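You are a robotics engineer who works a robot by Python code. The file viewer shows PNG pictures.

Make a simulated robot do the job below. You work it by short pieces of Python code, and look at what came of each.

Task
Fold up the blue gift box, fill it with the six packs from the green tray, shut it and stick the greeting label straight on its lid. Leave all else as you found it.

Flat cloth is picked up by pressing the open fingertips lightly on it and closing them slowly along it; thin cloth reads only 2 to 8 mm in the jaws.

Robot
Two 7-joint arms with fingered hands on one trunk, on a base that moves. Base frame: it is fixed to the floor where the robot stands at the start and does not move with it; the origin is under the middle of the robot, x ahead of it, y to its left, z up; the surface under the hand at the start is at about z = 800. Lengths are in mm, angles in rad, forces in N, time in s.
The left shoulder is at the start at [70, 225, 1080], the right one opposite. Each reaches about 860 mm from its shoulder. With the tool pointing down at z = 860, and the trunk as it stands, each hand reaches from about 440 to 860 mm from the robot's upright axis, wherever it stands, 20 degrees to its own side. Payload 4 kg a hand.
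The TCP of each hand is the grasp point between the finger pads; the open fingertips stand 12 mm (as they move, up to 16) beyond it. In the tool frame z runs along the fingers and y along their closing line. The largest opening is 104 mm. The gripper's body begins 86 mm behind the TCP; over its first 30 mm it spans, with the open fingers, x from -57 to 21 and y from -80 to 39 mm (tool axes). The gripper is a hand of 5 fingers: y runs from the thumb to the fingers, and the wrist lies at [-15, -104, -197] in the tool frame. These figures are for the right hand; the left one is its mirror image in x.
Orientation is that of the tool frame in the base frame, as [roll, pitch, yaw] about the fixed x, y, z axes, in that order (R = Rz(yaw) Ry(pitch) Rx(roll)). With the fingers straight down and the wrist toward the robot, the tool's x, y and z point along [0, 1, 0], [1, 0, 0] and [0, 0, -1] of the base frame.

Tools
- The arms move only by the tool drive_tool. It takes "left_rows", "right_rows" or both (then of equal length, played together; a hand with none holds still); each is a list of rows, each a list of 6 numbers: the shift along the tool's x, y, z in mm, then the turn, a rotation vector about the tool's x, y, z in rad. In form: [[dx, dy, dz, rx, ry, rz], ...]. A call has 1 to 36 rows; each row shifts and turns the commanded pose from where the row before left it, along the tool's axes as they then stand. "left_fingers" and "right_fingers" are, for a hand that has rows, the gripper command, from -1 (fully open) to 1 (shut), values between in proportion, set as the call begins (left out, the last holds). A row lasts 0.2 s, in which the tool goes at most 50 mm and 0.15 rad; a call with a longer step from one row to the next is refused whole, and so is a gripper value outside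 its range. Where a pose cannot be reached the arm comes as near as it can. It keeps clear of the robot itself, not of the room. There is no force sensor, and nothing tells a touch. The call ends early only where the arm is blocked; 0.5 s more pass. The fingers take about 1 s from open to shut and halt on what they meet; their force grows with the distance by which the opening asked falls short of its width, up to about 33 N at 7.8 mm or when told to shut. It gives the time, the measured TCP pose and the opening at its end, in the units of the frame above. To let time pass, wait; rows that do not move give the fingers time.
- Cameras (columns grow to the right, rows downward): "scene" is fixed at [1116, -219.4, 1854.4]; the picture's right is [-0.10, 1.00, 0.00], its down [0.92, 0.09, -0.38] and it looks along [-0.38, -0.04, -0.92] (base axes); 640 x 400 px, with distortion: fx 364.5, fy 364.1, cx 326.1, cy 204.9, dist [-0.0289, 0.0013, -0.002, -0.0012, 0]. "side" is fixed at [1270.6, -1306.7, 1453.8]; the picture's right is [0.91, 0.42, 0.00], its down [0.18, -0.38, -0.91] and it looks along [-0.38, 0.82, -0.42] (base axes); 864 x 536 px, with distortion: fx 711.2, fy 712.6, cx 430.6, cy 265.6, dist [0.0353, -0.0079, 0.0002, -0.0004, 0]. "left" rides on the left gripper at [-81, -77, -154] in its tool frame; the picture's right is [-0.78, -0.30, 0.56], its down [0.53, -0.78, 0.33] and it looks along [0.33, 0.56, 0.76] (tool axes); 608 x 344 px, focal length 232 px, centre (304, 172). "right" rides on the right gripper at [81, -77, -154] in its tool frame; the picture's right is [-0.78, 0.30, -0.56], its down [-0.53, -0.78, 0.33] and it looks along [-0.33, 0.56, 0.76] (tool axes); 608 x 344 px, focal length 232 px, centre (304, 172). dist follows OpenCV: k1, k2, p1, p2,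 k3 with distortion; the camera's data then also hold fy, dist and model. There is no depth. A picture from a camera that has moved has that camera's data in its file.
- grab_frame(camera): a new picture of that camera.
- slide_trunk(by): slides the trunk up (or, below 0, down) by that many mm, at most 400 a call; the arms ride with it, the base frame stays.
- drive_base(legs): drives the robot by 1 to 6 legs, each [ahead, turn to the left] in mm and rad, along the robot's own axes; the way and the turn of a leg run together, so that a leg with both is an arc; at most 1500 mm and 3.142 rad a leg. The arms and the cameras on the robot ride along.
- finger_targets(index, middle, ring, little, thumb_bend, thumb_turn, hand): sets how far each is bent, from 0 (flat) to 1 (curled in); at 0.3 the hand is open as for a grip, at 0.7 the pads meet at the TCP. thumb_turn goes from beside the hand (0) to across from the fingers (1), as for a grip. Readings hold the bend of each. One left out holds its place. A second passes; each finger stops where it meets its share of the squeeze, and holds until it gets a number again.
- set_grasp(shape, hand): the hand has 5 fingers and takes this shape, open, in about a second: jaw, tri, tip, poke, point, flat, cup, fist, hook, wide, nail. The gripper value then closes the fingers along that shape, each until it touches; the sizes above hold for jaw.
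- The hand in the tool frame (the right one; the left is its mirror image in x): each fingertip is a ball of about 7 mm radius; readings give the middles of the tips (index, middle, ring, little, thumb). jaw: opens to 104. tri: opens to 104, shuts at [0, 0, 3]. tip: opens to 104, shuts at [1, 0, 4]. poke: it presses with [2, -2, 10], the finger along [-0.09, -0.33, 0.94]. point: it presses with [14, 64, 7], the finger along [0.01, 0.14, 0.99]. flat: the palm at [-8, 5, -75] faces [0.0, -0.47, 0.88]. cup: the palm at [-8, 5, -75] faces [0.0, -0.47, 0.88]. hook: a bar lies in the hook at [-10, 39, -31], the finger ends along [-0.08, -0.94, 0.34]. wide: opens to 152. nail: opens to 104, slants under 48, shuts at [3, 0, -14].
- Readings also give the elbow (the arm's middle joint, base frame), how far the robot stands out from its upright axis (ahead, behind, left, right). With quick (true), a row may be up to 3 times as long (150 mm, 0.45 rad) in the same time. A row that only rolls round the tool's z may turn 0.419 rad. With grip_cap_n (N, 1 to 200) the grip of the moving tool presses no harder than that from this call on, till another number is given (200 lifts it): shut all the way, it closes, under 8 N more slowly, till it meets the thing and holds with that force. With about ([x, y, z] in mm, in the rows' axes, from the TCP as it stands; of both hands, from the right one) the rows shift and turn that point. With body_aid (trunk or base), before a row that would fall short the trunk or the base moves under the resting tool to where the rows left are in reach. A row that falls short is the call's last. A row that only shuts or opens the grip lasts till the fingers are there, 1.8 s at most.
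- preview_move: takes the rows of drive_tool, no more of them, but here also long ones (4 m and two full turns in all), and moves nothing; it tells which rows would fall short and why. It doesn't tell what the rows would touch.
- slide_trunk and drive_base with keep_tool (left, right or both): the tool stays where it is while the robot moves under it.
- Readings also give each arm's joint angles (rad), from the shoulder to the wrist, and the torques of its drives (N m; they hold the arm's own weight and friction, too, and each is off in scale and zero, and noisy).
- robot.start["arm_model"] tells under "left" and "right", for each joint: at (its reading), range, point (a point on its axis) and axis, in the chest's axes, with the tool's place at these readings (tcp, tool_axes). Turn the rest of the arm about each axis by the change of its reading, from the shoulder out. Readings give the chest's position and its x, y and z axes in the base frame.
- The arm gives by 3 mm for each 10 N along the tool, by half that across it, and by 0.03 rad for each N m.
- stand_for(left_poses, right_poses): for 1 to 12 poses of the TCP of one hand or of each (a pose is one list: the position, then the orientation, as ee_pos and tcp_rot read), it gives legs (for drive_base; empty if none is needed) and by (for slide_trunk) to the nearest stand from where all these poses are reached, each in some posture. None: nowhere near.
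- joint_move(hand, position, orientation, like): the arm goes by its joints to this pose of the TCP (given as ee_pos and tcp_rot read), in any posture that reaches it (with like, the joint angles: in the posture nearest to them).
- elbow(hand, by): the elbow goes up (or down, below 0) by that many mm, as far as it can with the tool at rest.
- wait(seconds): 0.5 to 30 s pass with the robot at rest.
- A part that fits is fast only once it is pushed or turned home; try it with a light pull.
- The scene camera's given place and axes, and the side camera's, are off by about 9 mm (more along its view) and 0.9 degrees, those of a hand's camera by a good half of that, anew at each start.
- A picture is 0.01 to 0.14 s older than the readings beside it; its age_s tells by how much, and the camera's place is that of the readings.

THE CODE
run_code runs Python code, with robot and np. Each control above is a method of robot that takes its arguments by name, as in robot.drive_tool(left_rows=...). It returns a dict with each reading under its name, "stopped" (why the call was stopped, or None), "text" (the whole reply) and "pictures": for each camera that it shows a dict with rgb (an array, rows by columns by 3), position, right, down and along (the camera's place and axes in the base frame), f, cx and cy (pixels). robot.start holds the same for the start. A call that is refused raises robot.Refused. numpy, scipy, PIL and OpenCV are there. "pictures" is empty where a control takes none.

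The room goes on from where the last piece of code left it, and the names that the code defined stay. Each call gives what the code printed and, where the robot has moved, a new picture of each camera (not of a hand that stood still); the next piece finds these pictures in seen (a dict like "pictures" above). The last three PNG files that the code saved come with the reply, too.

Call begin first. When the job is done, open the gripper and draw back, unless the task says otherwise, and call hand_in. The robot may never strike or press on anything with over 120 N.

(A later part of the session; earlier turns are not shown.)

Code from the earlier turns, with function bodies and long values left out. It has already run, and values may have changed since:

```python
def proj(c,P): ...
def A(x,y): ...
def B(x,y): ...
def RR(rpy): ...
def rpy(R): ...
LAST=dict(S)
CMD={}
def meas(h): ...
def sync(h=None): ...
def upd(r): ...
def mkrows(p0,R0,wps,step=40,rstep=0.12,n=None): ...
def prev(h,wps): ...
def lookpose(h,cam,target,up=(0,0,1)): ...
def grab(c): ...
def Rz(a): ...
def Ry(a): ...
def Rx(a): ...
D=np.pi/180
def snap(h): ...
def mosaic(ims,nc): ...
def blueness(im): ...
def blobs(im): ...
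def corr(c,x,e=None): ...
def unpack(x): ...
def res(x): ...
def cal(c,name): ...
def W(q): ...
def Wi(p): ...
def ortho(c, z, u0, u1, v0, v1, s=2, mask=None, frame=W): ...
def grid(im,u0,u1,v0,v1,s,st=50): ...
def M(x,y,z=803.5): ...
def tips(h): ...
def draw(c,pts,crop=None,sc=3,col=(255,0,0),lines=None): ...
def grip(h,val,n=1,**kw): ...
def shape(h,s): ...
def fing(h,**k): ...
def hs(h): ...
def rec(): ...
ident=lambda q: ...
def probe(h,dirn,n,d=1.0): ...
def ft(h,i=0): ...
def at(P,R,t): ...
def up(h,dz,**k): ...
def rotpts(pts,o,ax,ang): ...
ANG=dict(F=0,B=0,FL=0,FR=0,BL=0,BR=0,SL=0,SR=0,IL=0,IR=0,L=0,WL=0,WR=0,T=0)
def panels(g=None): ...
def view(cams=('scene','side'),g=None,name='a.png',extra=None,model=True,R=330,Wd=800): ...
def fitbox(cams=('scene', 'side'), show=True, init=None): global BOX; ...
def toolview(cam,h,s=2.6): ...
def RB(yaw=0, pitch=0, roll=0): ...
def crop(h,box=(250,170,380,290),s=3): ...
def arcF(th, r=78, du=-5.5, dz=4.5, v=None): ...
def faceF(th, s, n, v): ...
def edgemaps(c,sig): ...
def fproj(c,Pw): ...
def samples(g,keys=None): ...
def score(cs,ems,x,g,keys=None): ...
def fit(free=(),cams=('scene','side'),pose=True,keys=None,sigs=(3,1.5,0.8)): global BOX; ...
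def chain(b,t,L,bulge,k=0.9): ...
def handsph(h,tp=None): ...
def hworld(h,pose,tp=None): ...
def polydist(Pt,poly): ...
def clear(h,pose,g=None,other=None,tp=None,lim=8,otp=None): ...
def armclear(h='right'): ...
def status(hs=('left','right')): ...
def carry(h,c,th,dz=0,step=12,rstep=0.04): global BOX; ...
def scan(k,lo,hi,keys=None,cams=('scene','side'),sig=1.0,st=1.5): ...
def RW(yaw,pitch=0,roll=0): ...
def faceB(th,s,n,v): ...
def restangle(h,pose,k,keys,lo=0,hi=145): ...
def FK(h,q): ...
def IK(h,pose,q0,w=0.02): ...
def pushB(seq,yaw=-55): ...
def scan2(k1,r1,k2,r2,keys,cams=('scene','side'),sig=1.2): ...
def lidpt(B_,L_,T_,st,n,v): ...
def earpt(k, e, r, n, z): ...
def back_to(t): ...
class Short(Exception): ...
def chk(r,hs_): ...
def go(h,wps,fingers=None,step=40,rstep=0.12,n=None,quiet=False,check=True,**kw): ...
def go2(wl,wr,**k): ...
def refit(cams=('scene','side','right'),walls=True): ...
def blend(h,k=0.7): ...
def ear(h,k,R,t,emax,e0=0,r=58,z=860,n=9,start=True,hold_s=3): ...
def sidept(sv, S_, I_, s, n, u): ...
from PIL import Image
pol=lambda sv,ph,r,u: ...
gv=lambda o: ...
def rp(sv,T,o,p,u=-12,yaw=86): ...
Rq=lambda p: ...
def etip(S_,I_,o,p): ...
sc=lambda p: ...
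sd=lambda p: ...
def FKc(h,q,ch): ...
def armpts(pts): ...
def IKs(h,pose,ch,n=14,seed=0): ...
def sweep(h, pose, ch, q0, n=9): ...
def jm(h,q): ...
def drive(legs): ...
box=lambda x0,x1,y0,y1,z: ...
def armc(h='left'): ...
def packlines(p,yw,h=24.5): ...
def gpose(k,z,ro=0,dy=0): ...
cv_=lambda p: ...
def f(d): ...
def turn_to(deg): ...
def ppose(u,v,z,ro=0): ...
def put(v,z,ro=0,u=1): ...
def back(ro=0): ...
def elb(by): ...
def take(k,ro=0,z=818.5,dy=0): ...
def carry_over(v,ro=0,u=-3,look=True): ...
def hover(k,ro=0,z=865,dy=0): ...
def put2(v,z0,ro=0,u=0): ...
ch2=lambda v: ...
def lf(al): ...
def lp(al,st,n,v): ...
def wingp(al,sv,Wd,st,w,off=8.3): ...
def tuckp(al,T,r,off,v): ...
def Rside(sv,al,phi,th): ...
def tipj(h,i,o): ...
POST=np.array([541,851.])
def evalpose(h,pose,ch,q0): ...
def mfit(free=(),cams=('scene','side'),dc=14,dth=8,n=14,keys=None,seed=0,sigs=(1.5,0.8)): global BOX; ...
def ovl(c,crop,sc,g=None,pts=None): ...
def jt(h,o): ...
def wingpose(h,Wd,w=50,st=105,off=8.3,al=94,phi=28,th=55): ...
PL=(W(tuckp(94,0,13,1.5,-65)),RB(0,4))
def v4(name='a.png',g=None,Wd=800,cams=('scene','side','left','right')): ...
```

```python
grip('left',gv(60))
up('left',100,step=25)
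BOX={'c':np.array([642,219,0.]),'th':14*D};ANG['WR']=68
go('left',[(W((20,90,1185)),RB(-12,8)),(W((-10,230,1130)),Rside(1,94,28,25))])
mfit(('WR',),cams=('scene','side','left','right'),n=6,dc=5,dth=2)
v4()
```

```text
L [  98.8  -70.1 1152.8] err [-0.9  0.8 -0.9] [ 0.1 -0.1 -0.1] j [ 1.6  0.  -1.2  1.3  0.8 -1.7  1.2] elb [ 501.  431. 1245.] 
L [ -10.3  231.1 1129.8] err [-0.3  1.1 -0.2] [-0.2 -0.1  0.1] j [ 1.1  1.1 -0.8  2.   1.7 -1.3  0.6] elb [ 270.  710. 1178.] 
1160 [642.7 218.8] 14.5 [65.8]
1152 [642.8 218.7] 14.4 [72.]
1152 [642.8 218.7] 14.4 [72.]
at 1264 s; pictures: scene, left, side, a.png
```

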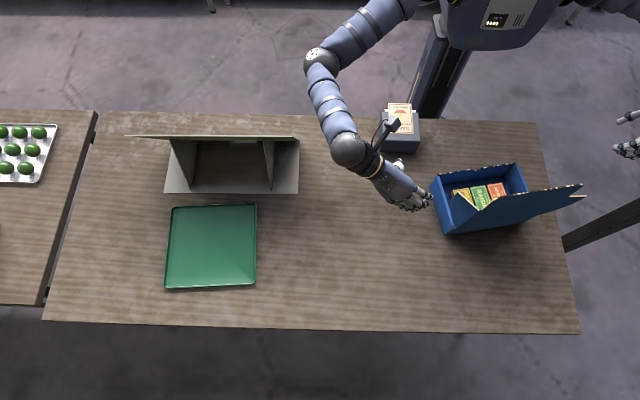

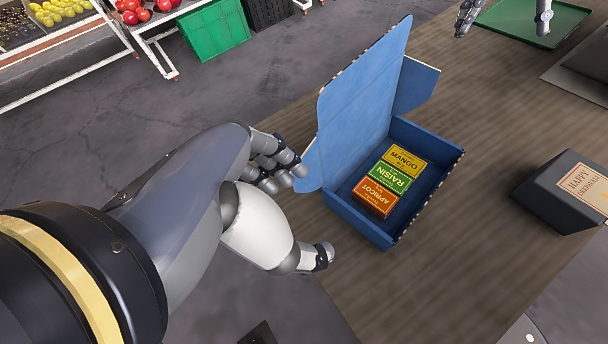

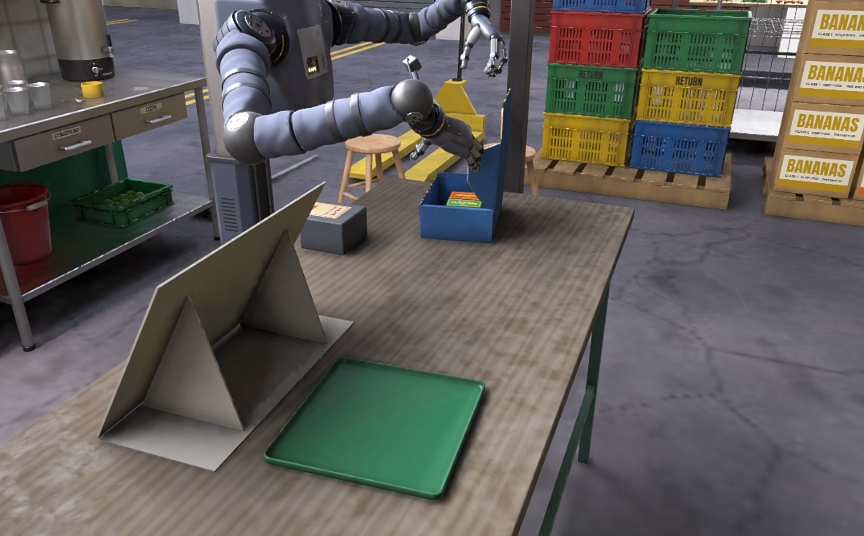

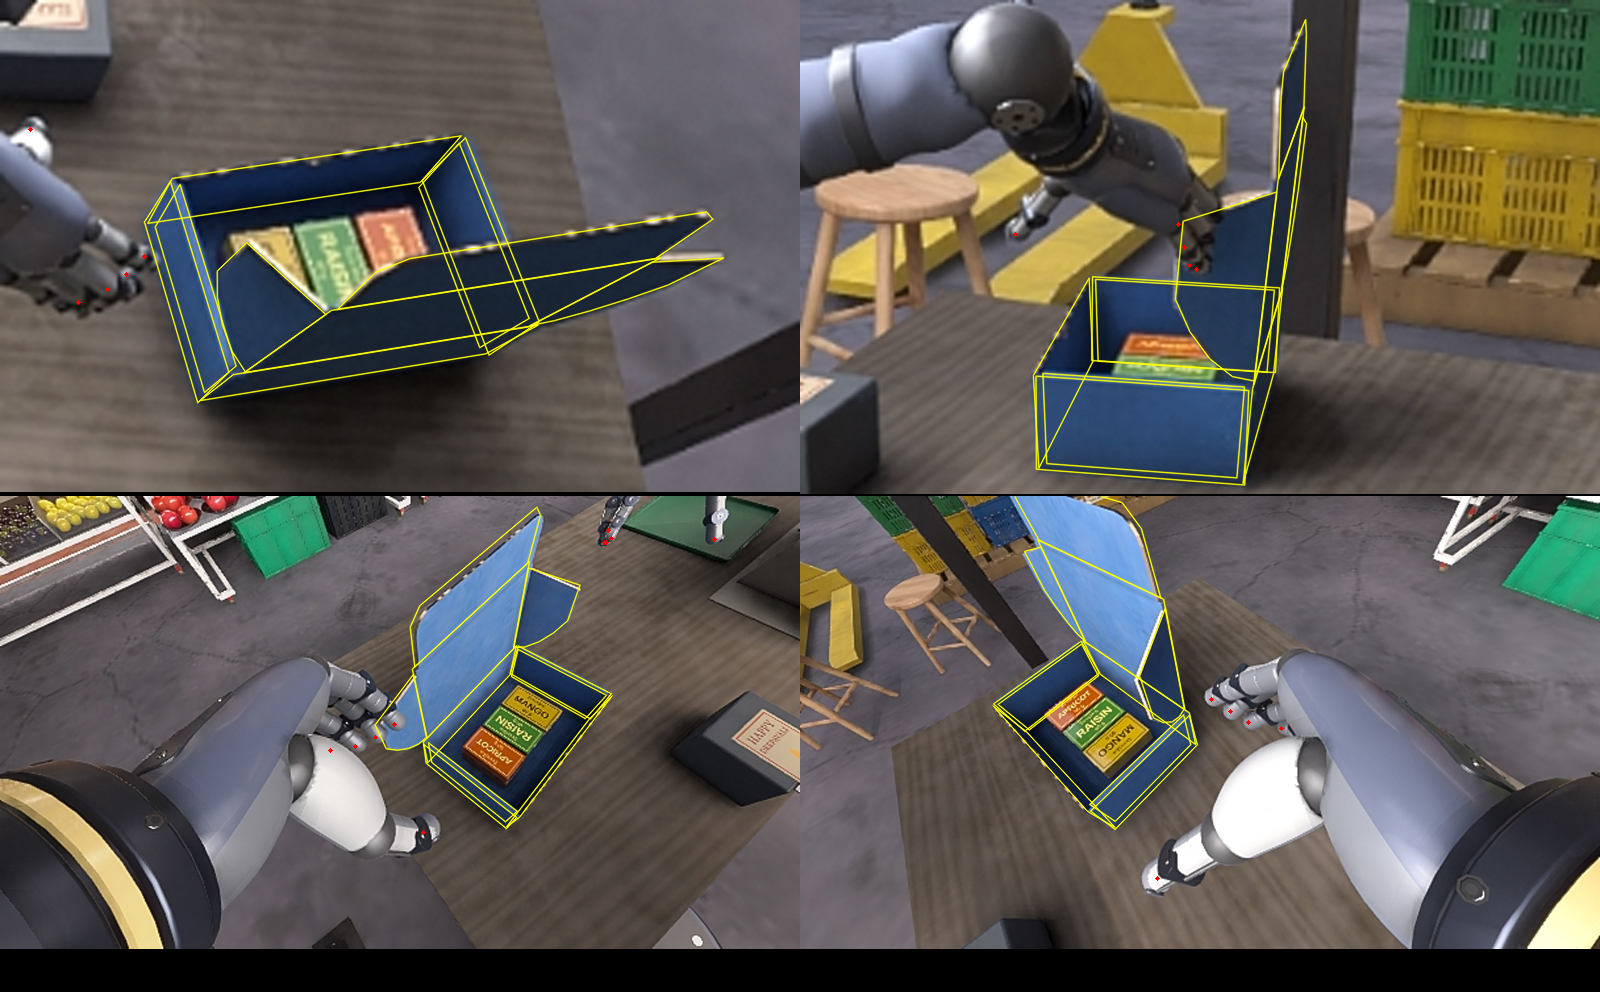

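```python
ANG['WR']=67
PRr=(W(tuckp(94,0,13,1.5,65)),RB(0,4));PR0=(PRr[0]+(0,0,100),PRr[1])
wl=[(W((25,280,1090)),Rside(1,94,28,38)),wingpose('left',0,w=105,off=28)]
wr=[(W((0,-220,1170)),RB(15,6,10)),(W((50,-40,1195)),RB(5,6)),PR0]
prev('left',wl);prev('right',wr+[PRr])
def postc(h='left'):
    _,_,pts,_=FK(h,np.array(LAST[h+'_joint angles']));P,r=armpts(pts);return round(float((np.linalg.norm(P[:,:2]-POST,axis=1)-r-35).min()))
def blkc(h='right'):
    _,_,pts,_=FK(h,np.array(LAST[h+'_joint angles']));P,r=armpts(pts);return round(float((np.linalg.norm(np.maximum(np.abs(P-(410,-35,838))-(78,66,40),0),axis=1)-r).min()))
go('left',wl[:1],fingers=-1);print('post',postc())
go('left',wl[1:]);print('post',postc())
go('right',wr,fingers=gv(60))
v4()
```

```text
every row is in reach
left fingertips at the last pose, as now bent (base frame): [[682.0, 469.0, 986.0], [683.0, 479.0, 972.0], [686.0, 491.0, 960.0], [691.0, 508.0, 955.0], [610.0, 491.0, 986.0]]
every row is in reach
right fingertips at the last pose, as now bent (base frame): [[775.0, 325.0, 1053.0], [780.0, 309.0, 1052.0], [785.0, 293.0, 1055.0], [784.0, 277.0, 1075.0], [663.0, 290.0, 1046.0]]
L [  24.4  279.6 1088.9] err [-0.6 -0.4 -1.1] [-0.2 -0.   0. ] j [ 0.9  1.2 -0.7  1.7  2.  -1.2  0.3] elb [ 241.  719. 1161.] 
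post 110
L [ 70.7 254.4 984.6] err [-1.2 -1.3 -1. ] [-0.  -0.1 -0.1] j [ 0.7  1.  -0.7  1.4  2.1 -1.1 -0. ] elb [ 281.  681. 1086.] 
post 90
R [  96.6   63.2 1152.1] err [ 0.5 -1.8 -1.6] [-0.1  0.1  0.1] j [ 1.5  0.1 -1.1  1.5  0.8 -1.7  1.1] elb [ 565.  -21. 1217.] board 305
at 1270 s; pictures: scene, right, left, side, a.png
```

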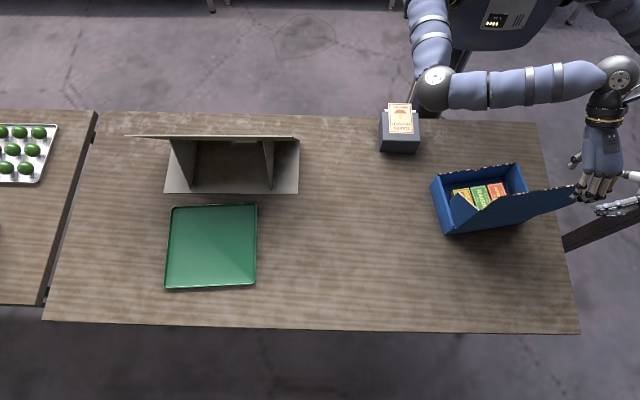

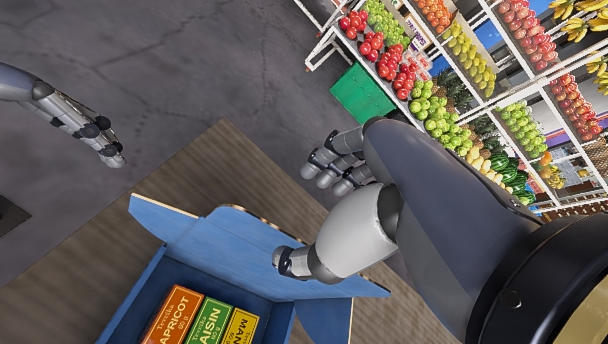

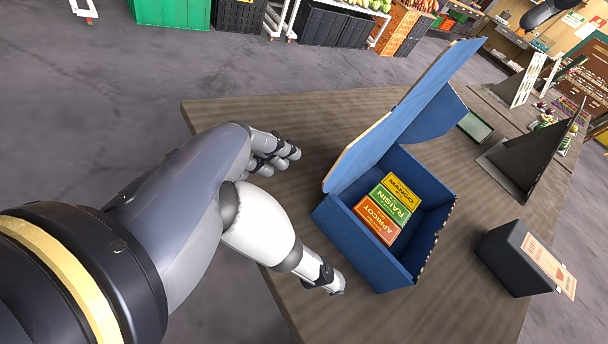

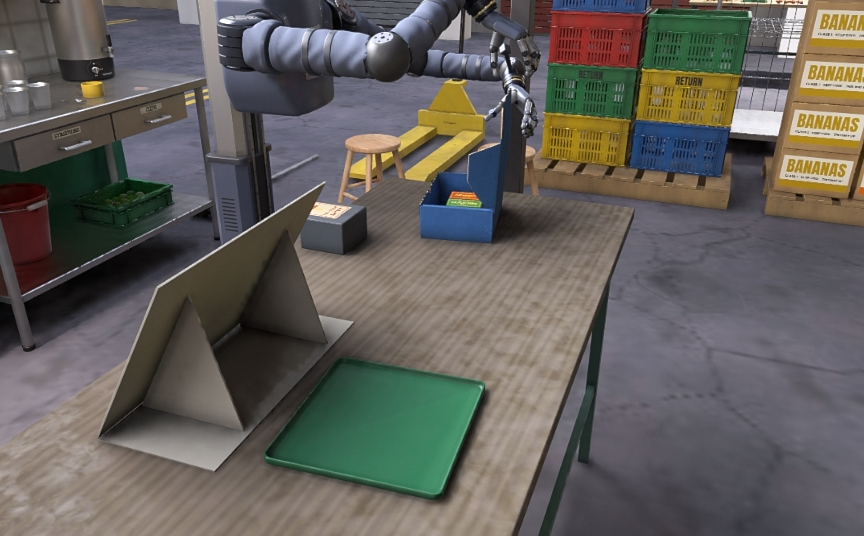

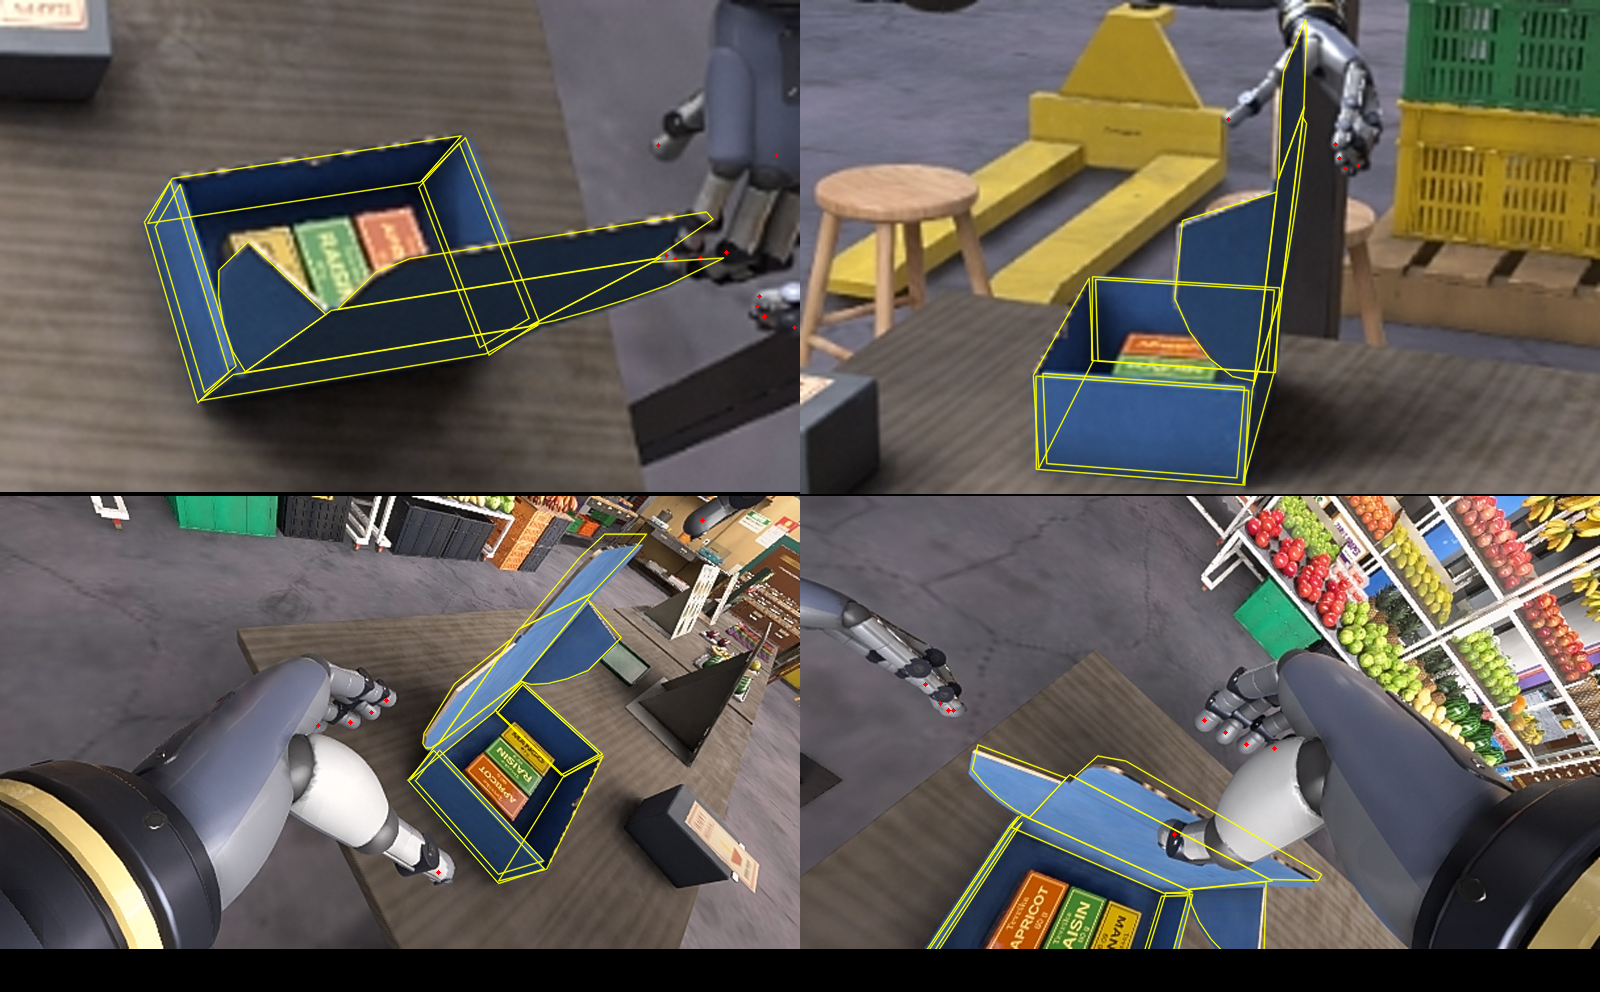

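```python
go('right',[(W(tuckp(94,0,13,0,65)),RB(0,4))],step=20)
grip('right',1,grip_cap_n=28);hs('right')
go('left',[wingpose('left',0,w=50,off=22),wingpose('left',0,w=50,off=10)],step=15)
go('left',[wingpose('left',a) for a in (10,20,30,40,50,60,70,80,90,99)],step=10)
ANG['WL']=95
v4()
```

```text
R [  98.8   64.4 1051.3] err [ 1.2 -0.6 -2.3] [-0.1  0.1  0.1] j [ 1.4  0.2 -1.3  1.6  0.7 -1.5  1.1] elb [ 561.  -36. 1168.] board 274
right jaw 0.0 [0.7, 0.7, 0.7, 0.7, 0.7, 1.0] [[5.4, 4.8, 3.9], [-10.7, 4.7, 3.5], [-27.7, 5.2, 0.9], [-42.9, 6.2, -11.3], [-0.5, -8.6, 2.4]]
L [ 52.7 202.3 986.8] err [-1.2  1.7 -0. ] [-0.  -0.1  0.1] j [ 0.7  0.9 -0.8  1.5  2.  -1.   0.1] elb [ 285.  677. 1085.] 
L [ -7.7 152.5 991. ] err [-1.1  1.4 -0.1] [-0.1 -0.2  0.1] j [ 0.7  1.  -0.8  1.8  1.9 -0.8  0.3] elb [ 263.  689. 1089.]
at 1281 s; pictures: scene, right, left, side, a.png
```

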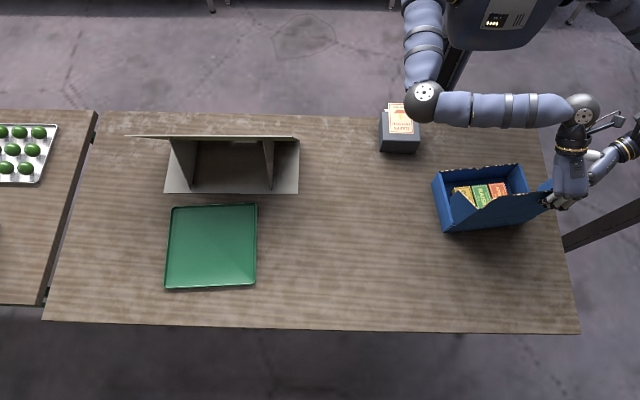

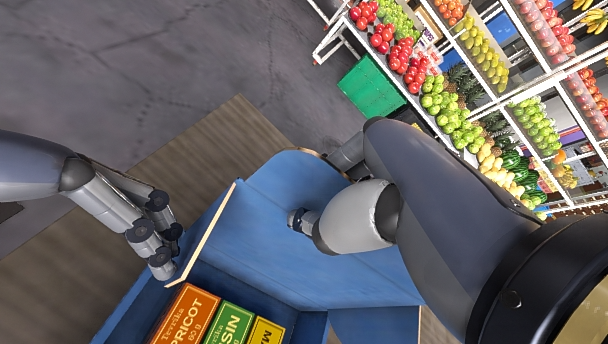

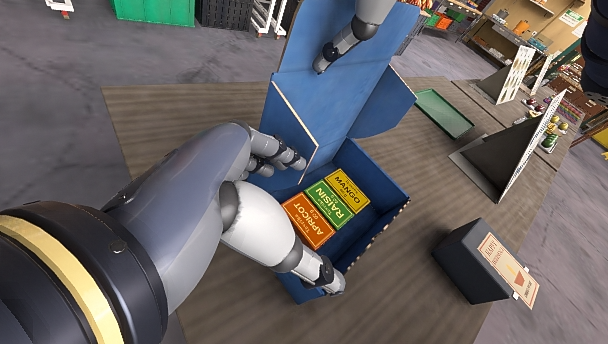

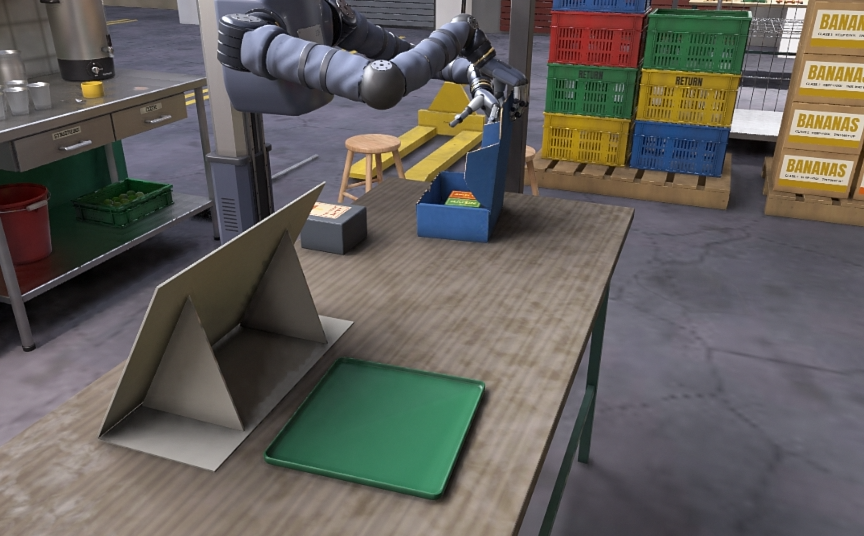

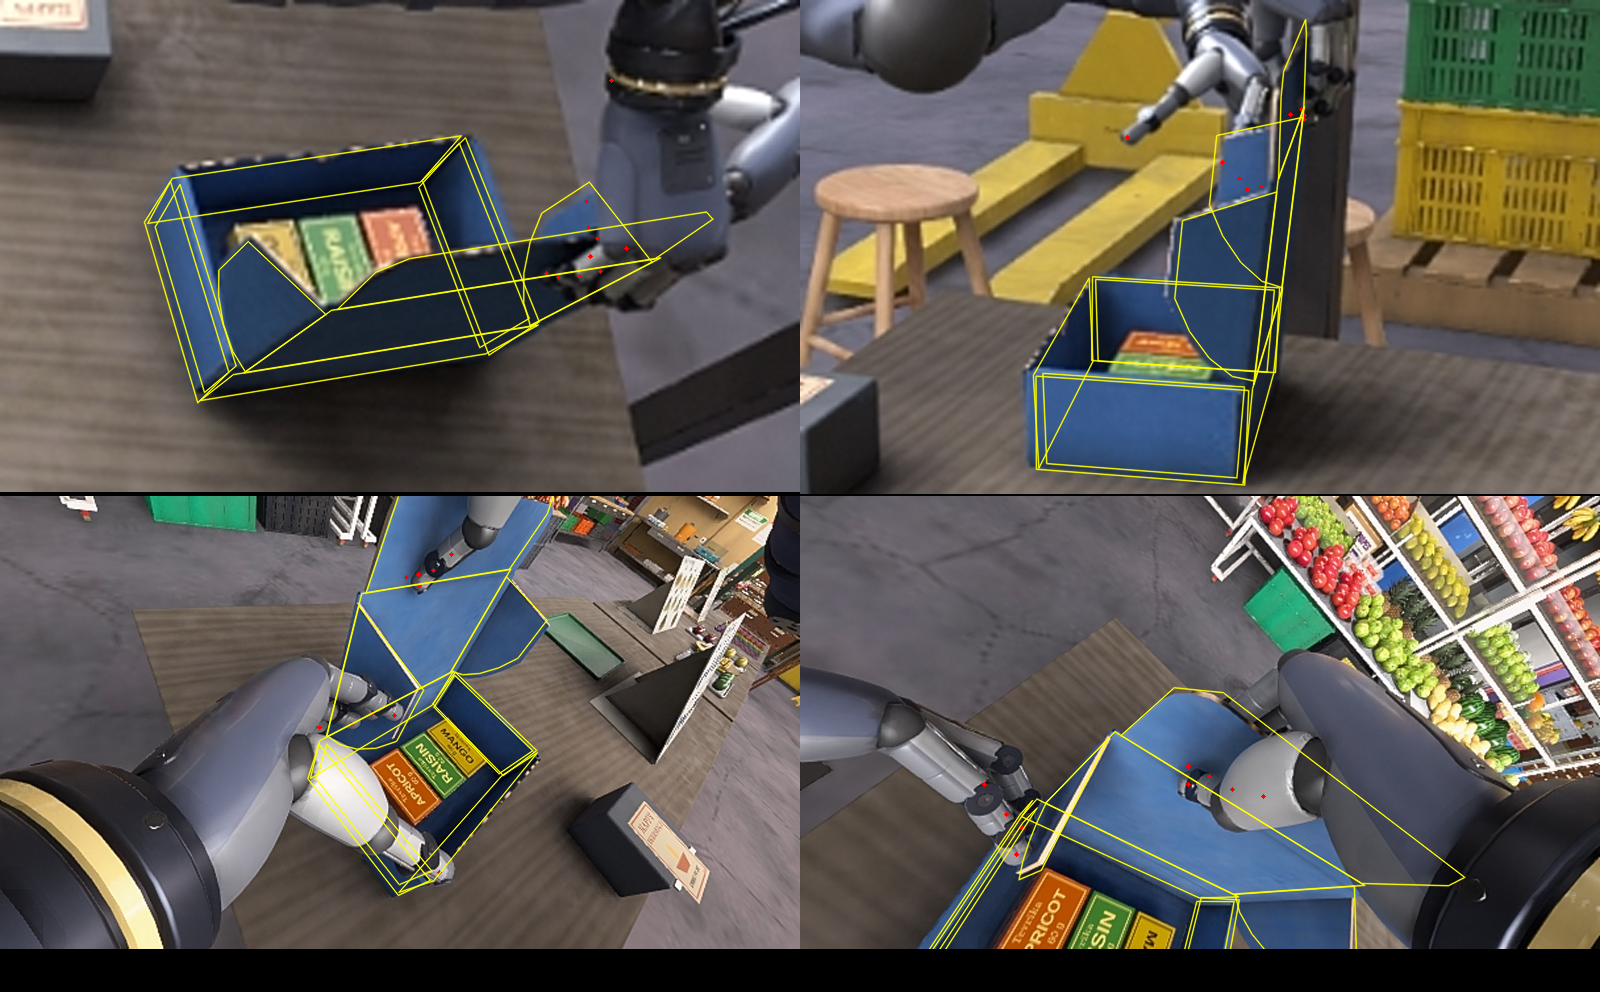

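```python
upd(robot.wait(seconds=2.5))
go('left',[wingpose('left',a,w=50) for a in (85,70,55)]+[wingpose('left',45,w=60,off=35),(W((0,250,1040)),Rside(1,94,28,40))],step=14)
grip('right',gv(60))
up('right',100,step=25)
go('right',[(W((20,-90,1185)),RB(12,8)),(W((-10,-230,1120)),Rside(-1,94,28,25))])
ANG['WL']=67;BOX={'c':np.array([641,221,0.]),'th':11*D}
mfit(('WR','WL'),cams=('scene','side','left','right'),n=8,dc=5,dth=3)
v4()
```

```text
L [  -0.7  250.5 1039.5] err [-0.7  0.5 -0.5] [0.1 0.  0.2] j [ 0.8  1.2 -0.7  1.9  1.9 -1.   0.3] elb [ 222.  717. 1147.] 
R [  96.8   64.7 1151.2] err [-0.8 -0.3 -2.4] [-0.2  0.   0.2] j [ 1.5  0.1 -1.1  1.5  0.8 -1.7  1.1] elb [ 566.  -22. 1220.] board 306
R [ -11.7 -228.8 1118.4] err [-1.7  1.2 -1.6] [ 0.2 -0.1 -0.1] j [ 1.1  1.  -0.7  1.6  1.8 -1.5  0.1] elb [ 449. -288. 1155.] board 135
1196 [640.9 222.7] 11.9 [66.4 67. ]
1189 [640.9 222.7] 11.8 [71.6 67.4]
1188 [640.9 222.7] 11.9 [71.2 66.9]
at 1292 s; pictures: scene, right, left, side, a.png
```

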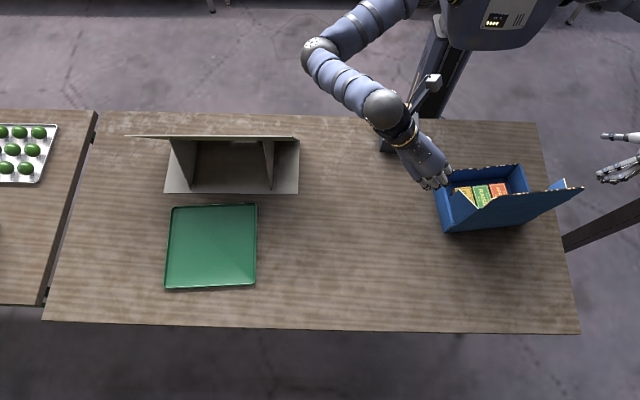

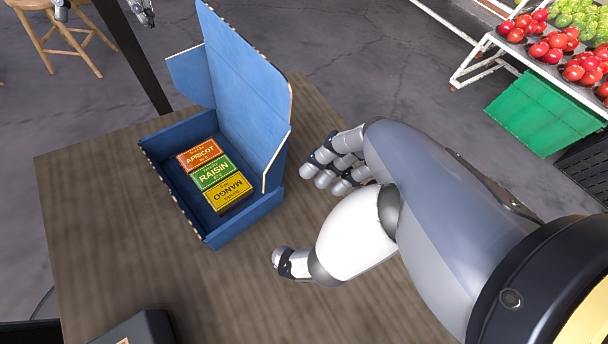

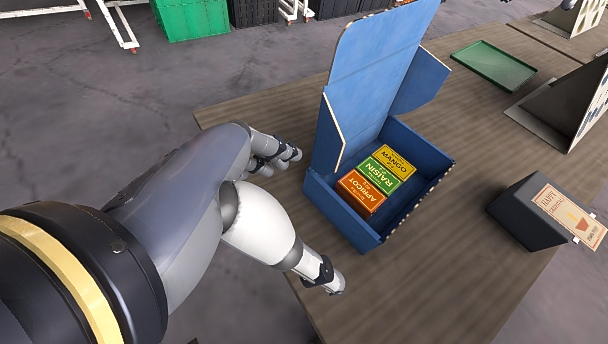

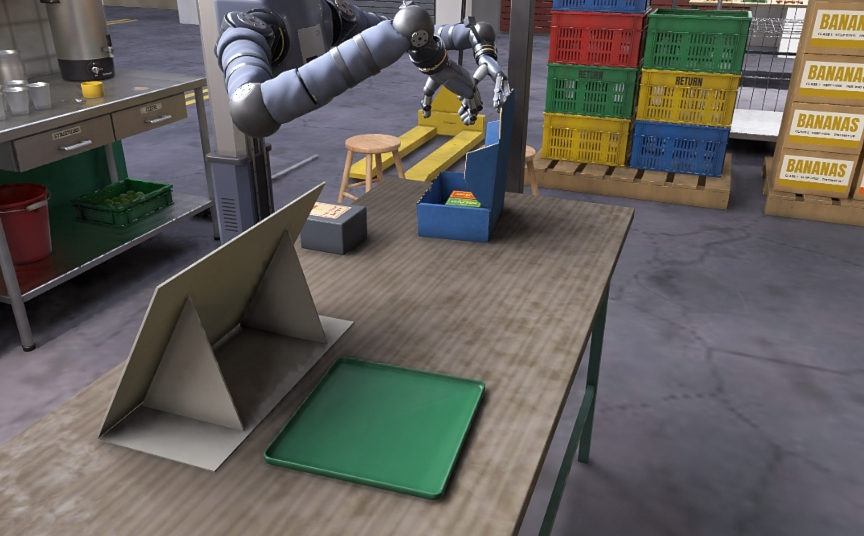

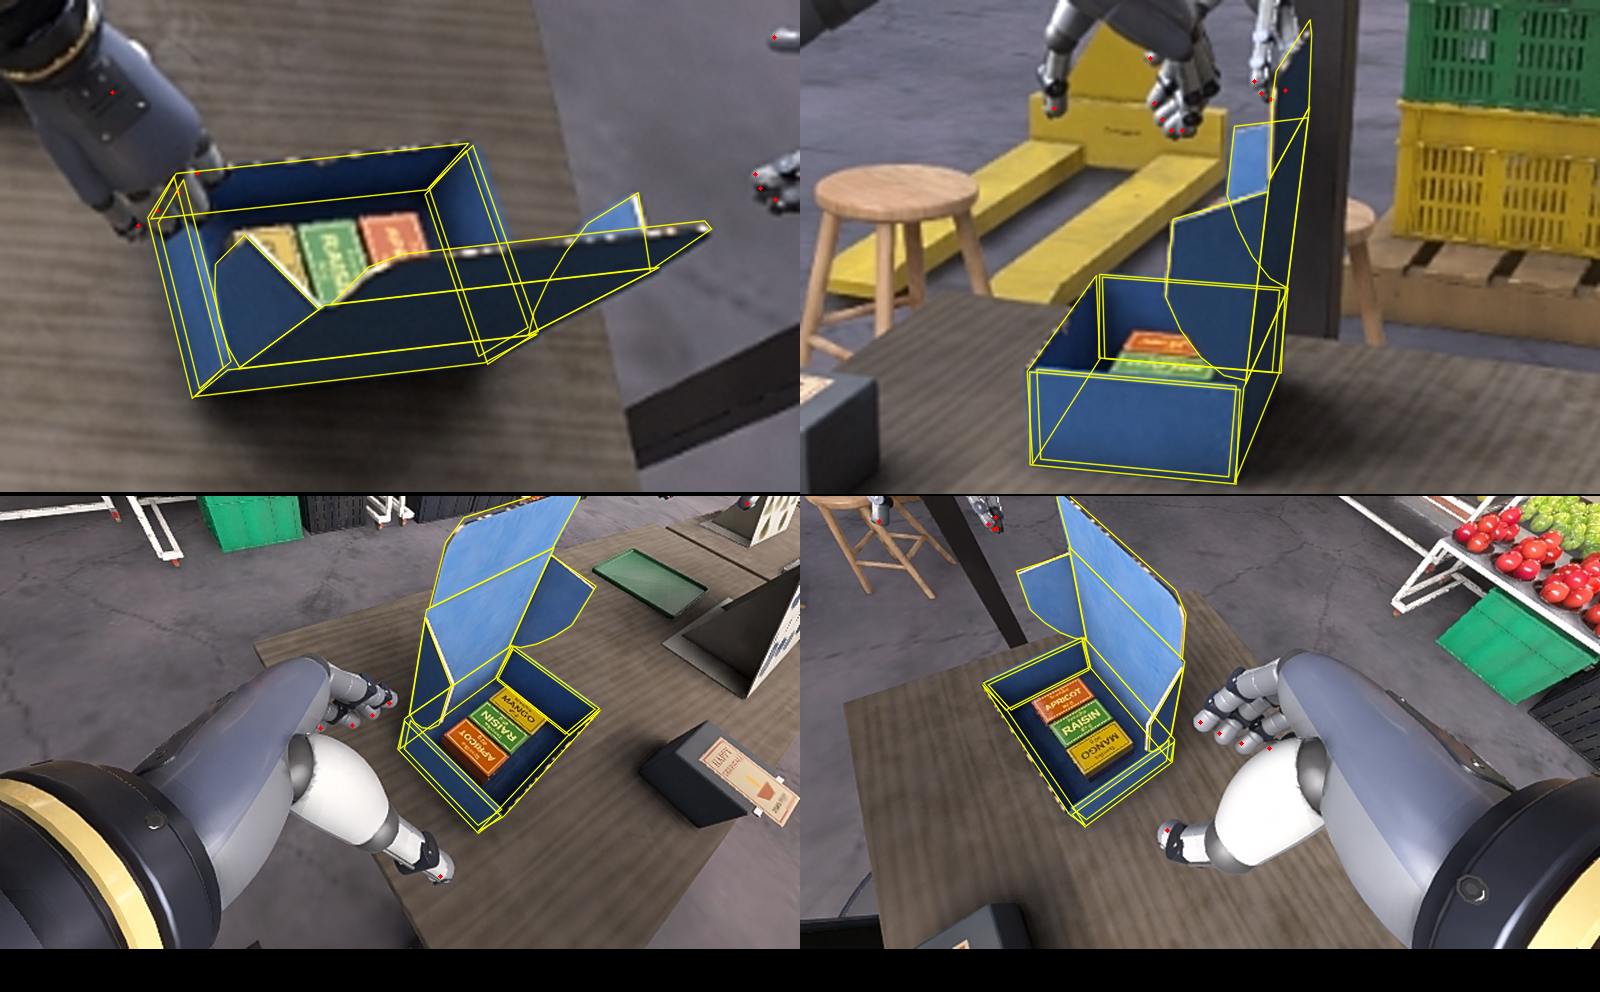

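```python
def tpose(al,T,r=52,v=-8,lead=0): return (W(tuckp(al,T,r,0,v)),RB(0,90-(al-T)+lead))
seq=[(94,5,3),(93,12,6),(93,22,6),(94,35,4),(96,50,0),(98,65,-4),(100,80,-8),(102,92,-12),(103,102,-14)]
q=np.array([1.4,0.1,-1.2,1.5,0.8,-1.6,1.1]);ch=(*LAST['chest position'],LAST['robot x, y, heading'][2]/D)
for al,T,ld in seq:
    ps=tpose(al,T,lead=ld);q,t,e=evalpose('left',ps,ch,q)
    print(al,T,Wi(ps[0]).round(),t,q.round(1),e,{k:v for k,v in clear('left',ps,g={'L':180-al-87,'T':T},tp=jt('left',2),lim=12).items() if not k.endswith('3')})
T0=tpose(94,5,lead=3)
prev('left',[(W((10,200,1160)),Rside(1,94,20,20)),(W((60,40,1185)),RB(-5,6)),(T0[0]+(0,0,60),T0[1])]+[tpose(a,T,lead=l) for a,T,l in seq]);
```

```text
94 5 [  96.   -8. 1093.] e0 brd 554 post 271 blk 417 tab 328 [ 1.4  0.2 -1.2  1.6  0.7 -1.7  1.2] [ 488.  490. 1186.] {'T:t2': 3, 'T:i2': 8, 'T:m2': 11, 'T:r2': 12}
93 12 [  86.   -8. 1092.] e0 brd 538 post 261 blk 379 tab 319 [ 1.4  0.2 -1.3  1.7  0.5 -1.7  1.3] [ 483.  502. 1177.] {'T:t2': 4, 'T:i2': 7, 'T:m2': 10, 'T:r2': 11}
93 22 [  77.   -8. 1090.] e0 brd 525 post 255 blk 343 tab 311 [ 1.4  0.3 -1.4  1.9  0.3 -1.7  1.4] [ 480.  508. 1169.] {'T:t2': 4, 'T:i2': 7, 'T:m2': 9, 'T:r2': 11}
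94 35 [  70.   -8. 1085.] e0 brd 514 post 254 blk 305 tab 302 [ 1.4  0.3 -1.5  1.9  0.1 -1.7  1.5] [ 477.  510. 1160.] {'T:t2': 4, 'T:i2': 7, 'T:m2': 9, 'T:r2': 11}
96 50 [  66.   -8. 1078.] e0 brd 507 post 255 blk 268 tab 293 [ 1.3  0.3 -1.6  2.  -0.1 -1.8  1.6] [ 476.  509. 1151.] {'T:t2': 3, 'T:i2': 7, 'T:m2': 10, 'T:r2': 11}
98 65 [  64.   -8. 1068.] e0 brd 502 post 259 blk 230 tab 253 [ 1.3  0.2 -1.7  1.9 -0.3 -1.8  1.7] [ 474.  505. 1141.] {'T:t2': 2, 'T:i2': 8, 'T:m2': 10, 'T:r2': 12}
100 80 [  64.   -8. 1056.] e0 brd 500 post 266 blk 194 tab 207 [ 1.3  0.2 -1.8  1.9 -0.5 -1.8  1.8] [ 473.  499. 1130.] {'T:t2': 1, 'T:i2': 8, 'T:m2': 11}
102 92 [  67.   -8. 1047.] e0 brd 498 post 272 blk 171 tab 174 [ 1.3  0.2 -1.9  1.8 -0.6 -1.8  1.8] [ 472.  492. 1121.] {'T:t2': -1, 'T:i2': 9, 'T:m2': 11}
103 102 [  69.   -8. 1038.] e0 brd 498 post 281 blk 151 tab 138 [ 1.2  0.2 -2.   1.7 -0.7 -1.9  1.9] [ 471.  483. 1112.] {'T:t2': -2, 'T:i2': 9, 'T:m2': 11}
every row is in reach
left fingertips at the last pose, as now bent (base frame): [[728.0, 227.0, 1092.0], [726.0, 244.0, 1094.0], [718.0, 260.0, 1095.0], [697.0, 270.0, 1099.0], [696.0, 226.0, 979.0]]
at 1292 s; pictures: scene, side
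```

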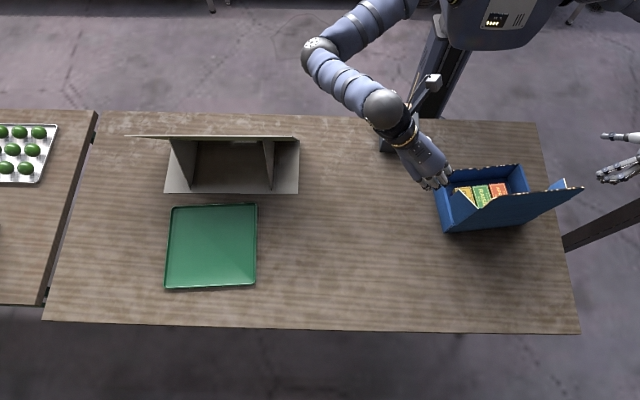

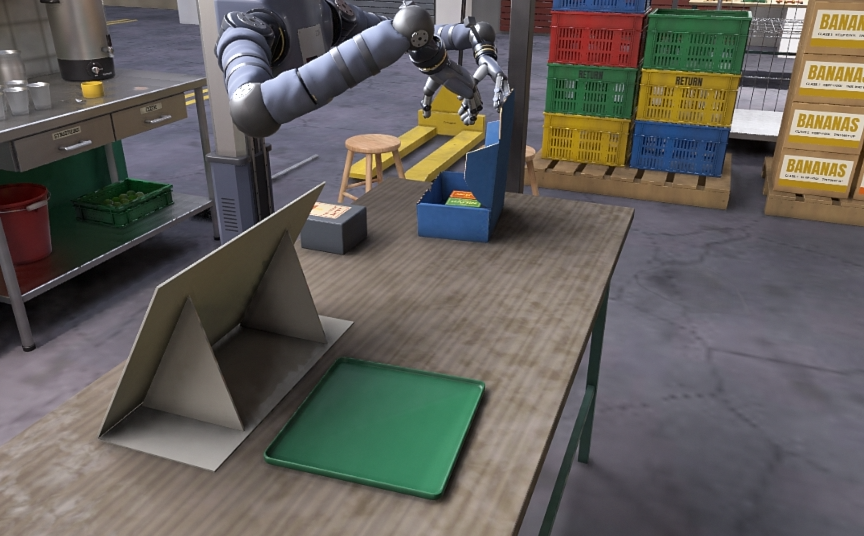

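```python
go('right',[(W((10,-270,1050)),Rside(-1,94,20,45))],fingers=-1)
seq=[(94,5,3),(93,12,6),(93,22,6),(94,35,4),(96,50,1),(98,65,-2),(100,80,-5),(102,92,-7),(103,102,-8)]
print([list(clear('left',tpose(a,T,lead=l),g={'L':93-a,'T':T},tp=jt('left',2),other=CMD['right'],lim=-50).values()) for a,T,l in seq])
go('left',[(W((10,200,1160)),Rside(1,94,20,20)),(W((60,40,1185)),RB(-5,6)),(T0[0]+(0,0,60),T0[1])],fingers=gv(56))
go('left',[T0],step=20)
grip('left',1,grip_cap_n=28);hs('left')
go('left',[tpose(a,T,lead=l) for a,T,l in seq[1:5]],step=6,rstep=0.06)
ANG['T']=50;ANG['L']=-3
v4()
```

```text
R [  10.5 -272.1 1049. ] err [ 0.5 -2.1 -1. ] [ 0.1 -0.2 -0. ] j [ 0.8  1.1 -0.6  1.5  2.  -1.3  0.1] elb [ 414. -304. 1117.] board 75
[[217], [213], [216], [205], [193], [184], [181], [182], [188]]
L [  93.3   -7.5 1152.2] err [-2.5  0.5 -0.4] [0.1 0.1 0.2] j [ 1.6  0.2 -1.2  1.5  0.9 -1.7  1.2] elb [ 491.  491. 1243.] 
L [  94.8   -9.2 1091.5] err [-1.  -1.2 -1.1] [0.1 0.1 0.1] j [ 1.5  0.2 -1.3  1.6  0.8 -1.6  1.3] elb [ 486.  496. 1206.] 
left jaw 0.0 [0.69, 0.71, 0.71, 0.71, 0.7, 1.0] [[-6.5, 2.6, 4.0], [11.2, 3.8, 3.3], [28.4, 4.1, -0.3], [41.3, 5.2, -12.0], [-0.1, -10.0, 2.7]]
L [  63.4   -8.7 1083.8] err [-2.7 -0.7  6.3] [ 0.6 -0.  -0.4] j [ 1.4  0.2 -1.7  2.  -0.  -1.8  1.7] elb [ 482.  507. 1182.]
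at 1303 s; pictures: scene, right, left, side, a.png
```

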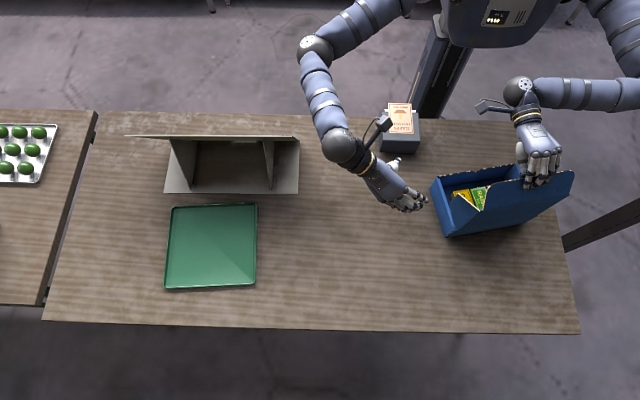

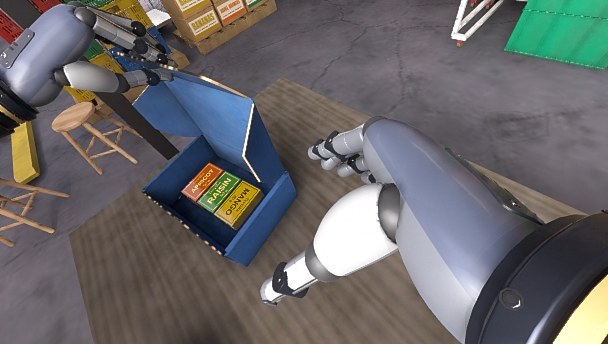

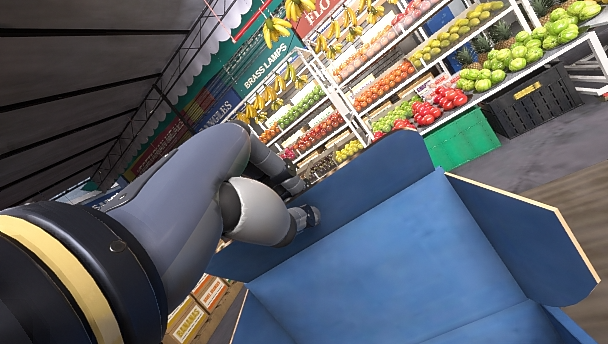

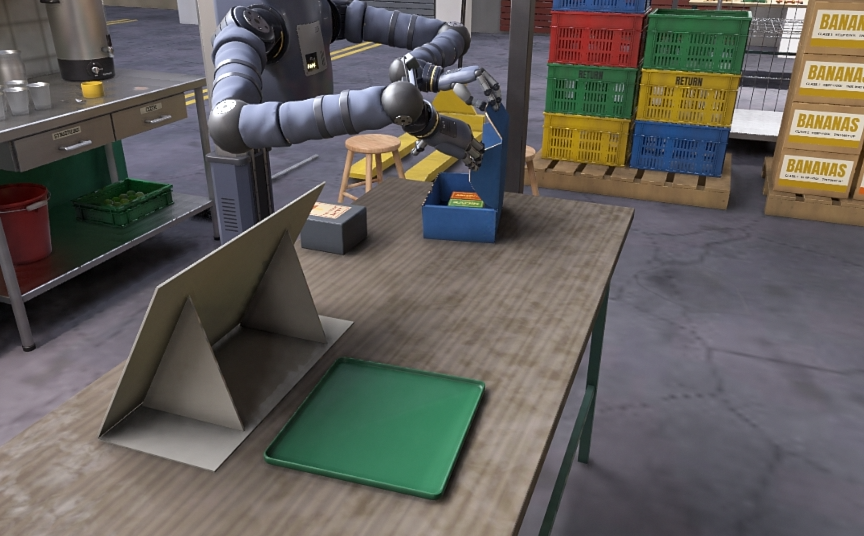

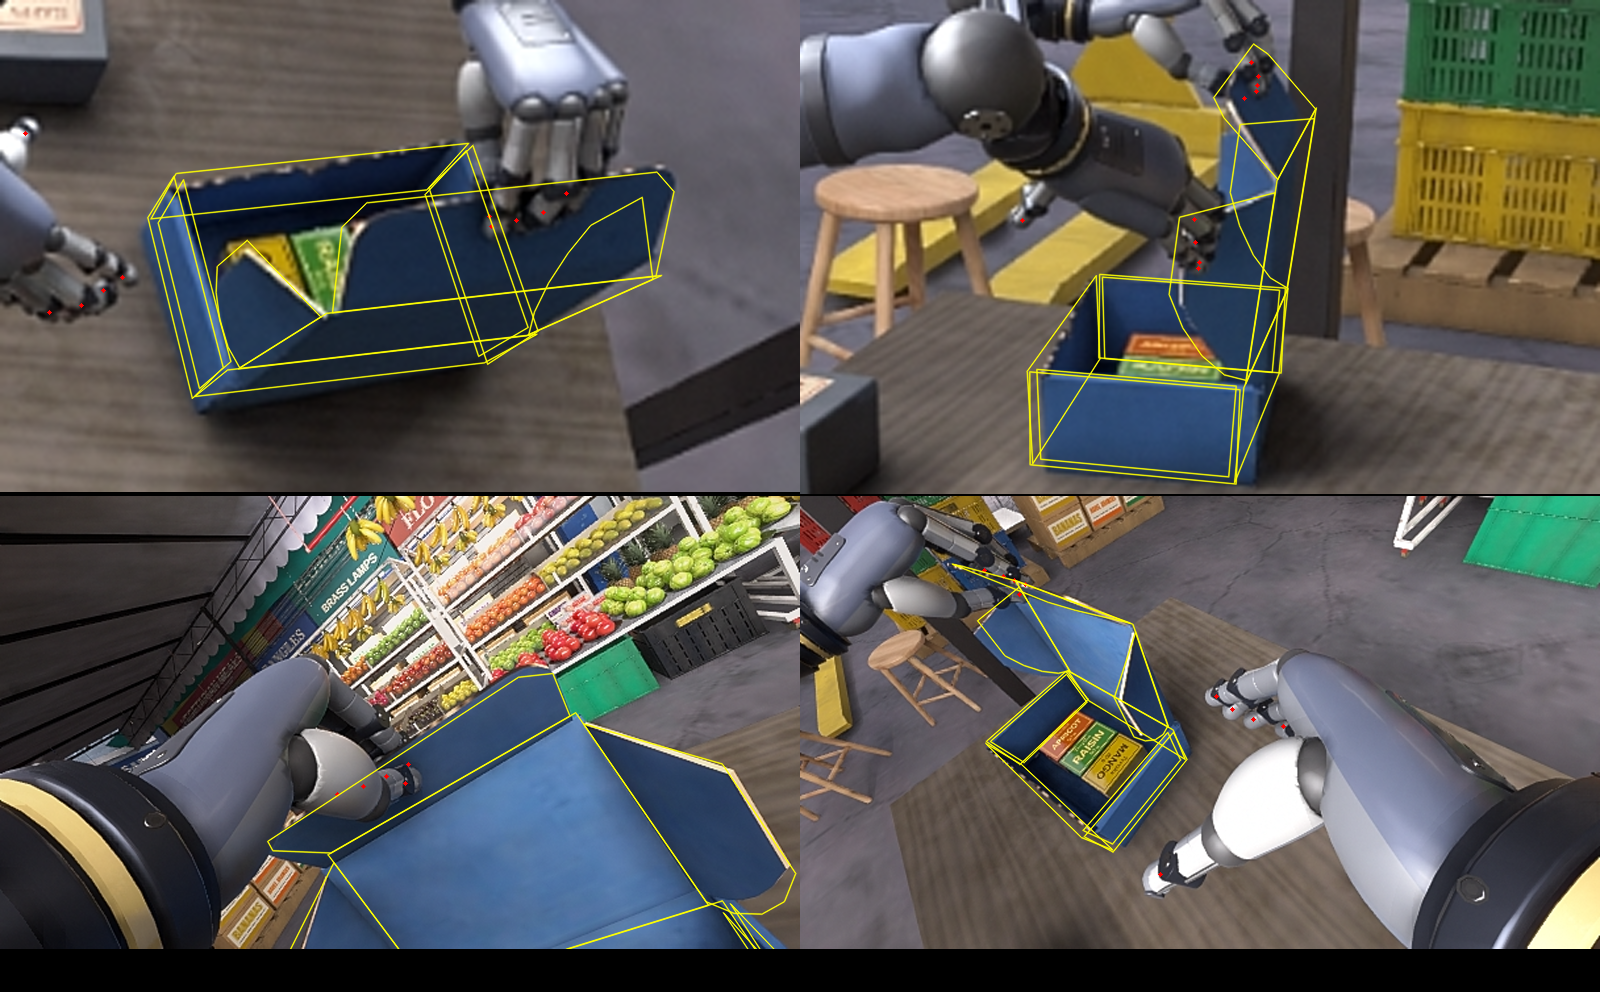

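```python
upd(robot.wait(seconds=0.5));status();print(LAST['chest position']);hs('left')
ANG['T']=42;ANG['L']=1
BOX={'c':np.array([646,219,0.]),'th':15*D}
mfit(('T','L'),cams=('scene','side','left','right'),n=8,dc=5,dth=2)
status(['left'])
v4()
```

```text
L [  63.2   -8.7 1082.6] err [-2.9 -0.7  5.1] [ 0.6  0.  -0.3] j [ 1.4  0.2 -1.7  2.  -0.  -1.8  1.7] elb [ 482.  507. 1182.] 
R [  10.1 -272.6 1048.5] err [ 0.1 -2.6 -1.5] [-0.1 -0.2  0.1] j [ 0.8  1.1 -0.6  1.5  2.  -1.3  0. ] elb [ 412. -303. 1126.] board 78
[134.0, 166.9, 1234.2]
left jaw 0.0 [0.7, 0.71, 0.71, 0.71, 0.71, 1.0] [[-5.6, 4.0, 5.4], [11.2, 3.8, 3.3], [28.4, 4.1, -0.3], [41.8, 2.8, -11.6], [-0.8, -7.5, 3.2]]
1008 [647.  218.3] 15.6 [44.5  1. ]
1008 [647.1 218.3] 15.6 [44.4  1.1]
1008 [647.  218.2] 15.6 [44.4  1.1]
L [  57.8   -6.9 1082.6] err [-2.9 -0.5  5.1] [ 0.6  0.  -0.3] j [ 1.4  0.2 -1.7  2.  -0.  -1.8  1.7] elb [ 482.  507. 1182.]
at 1304 s; pictures: scene, side, a.png
```

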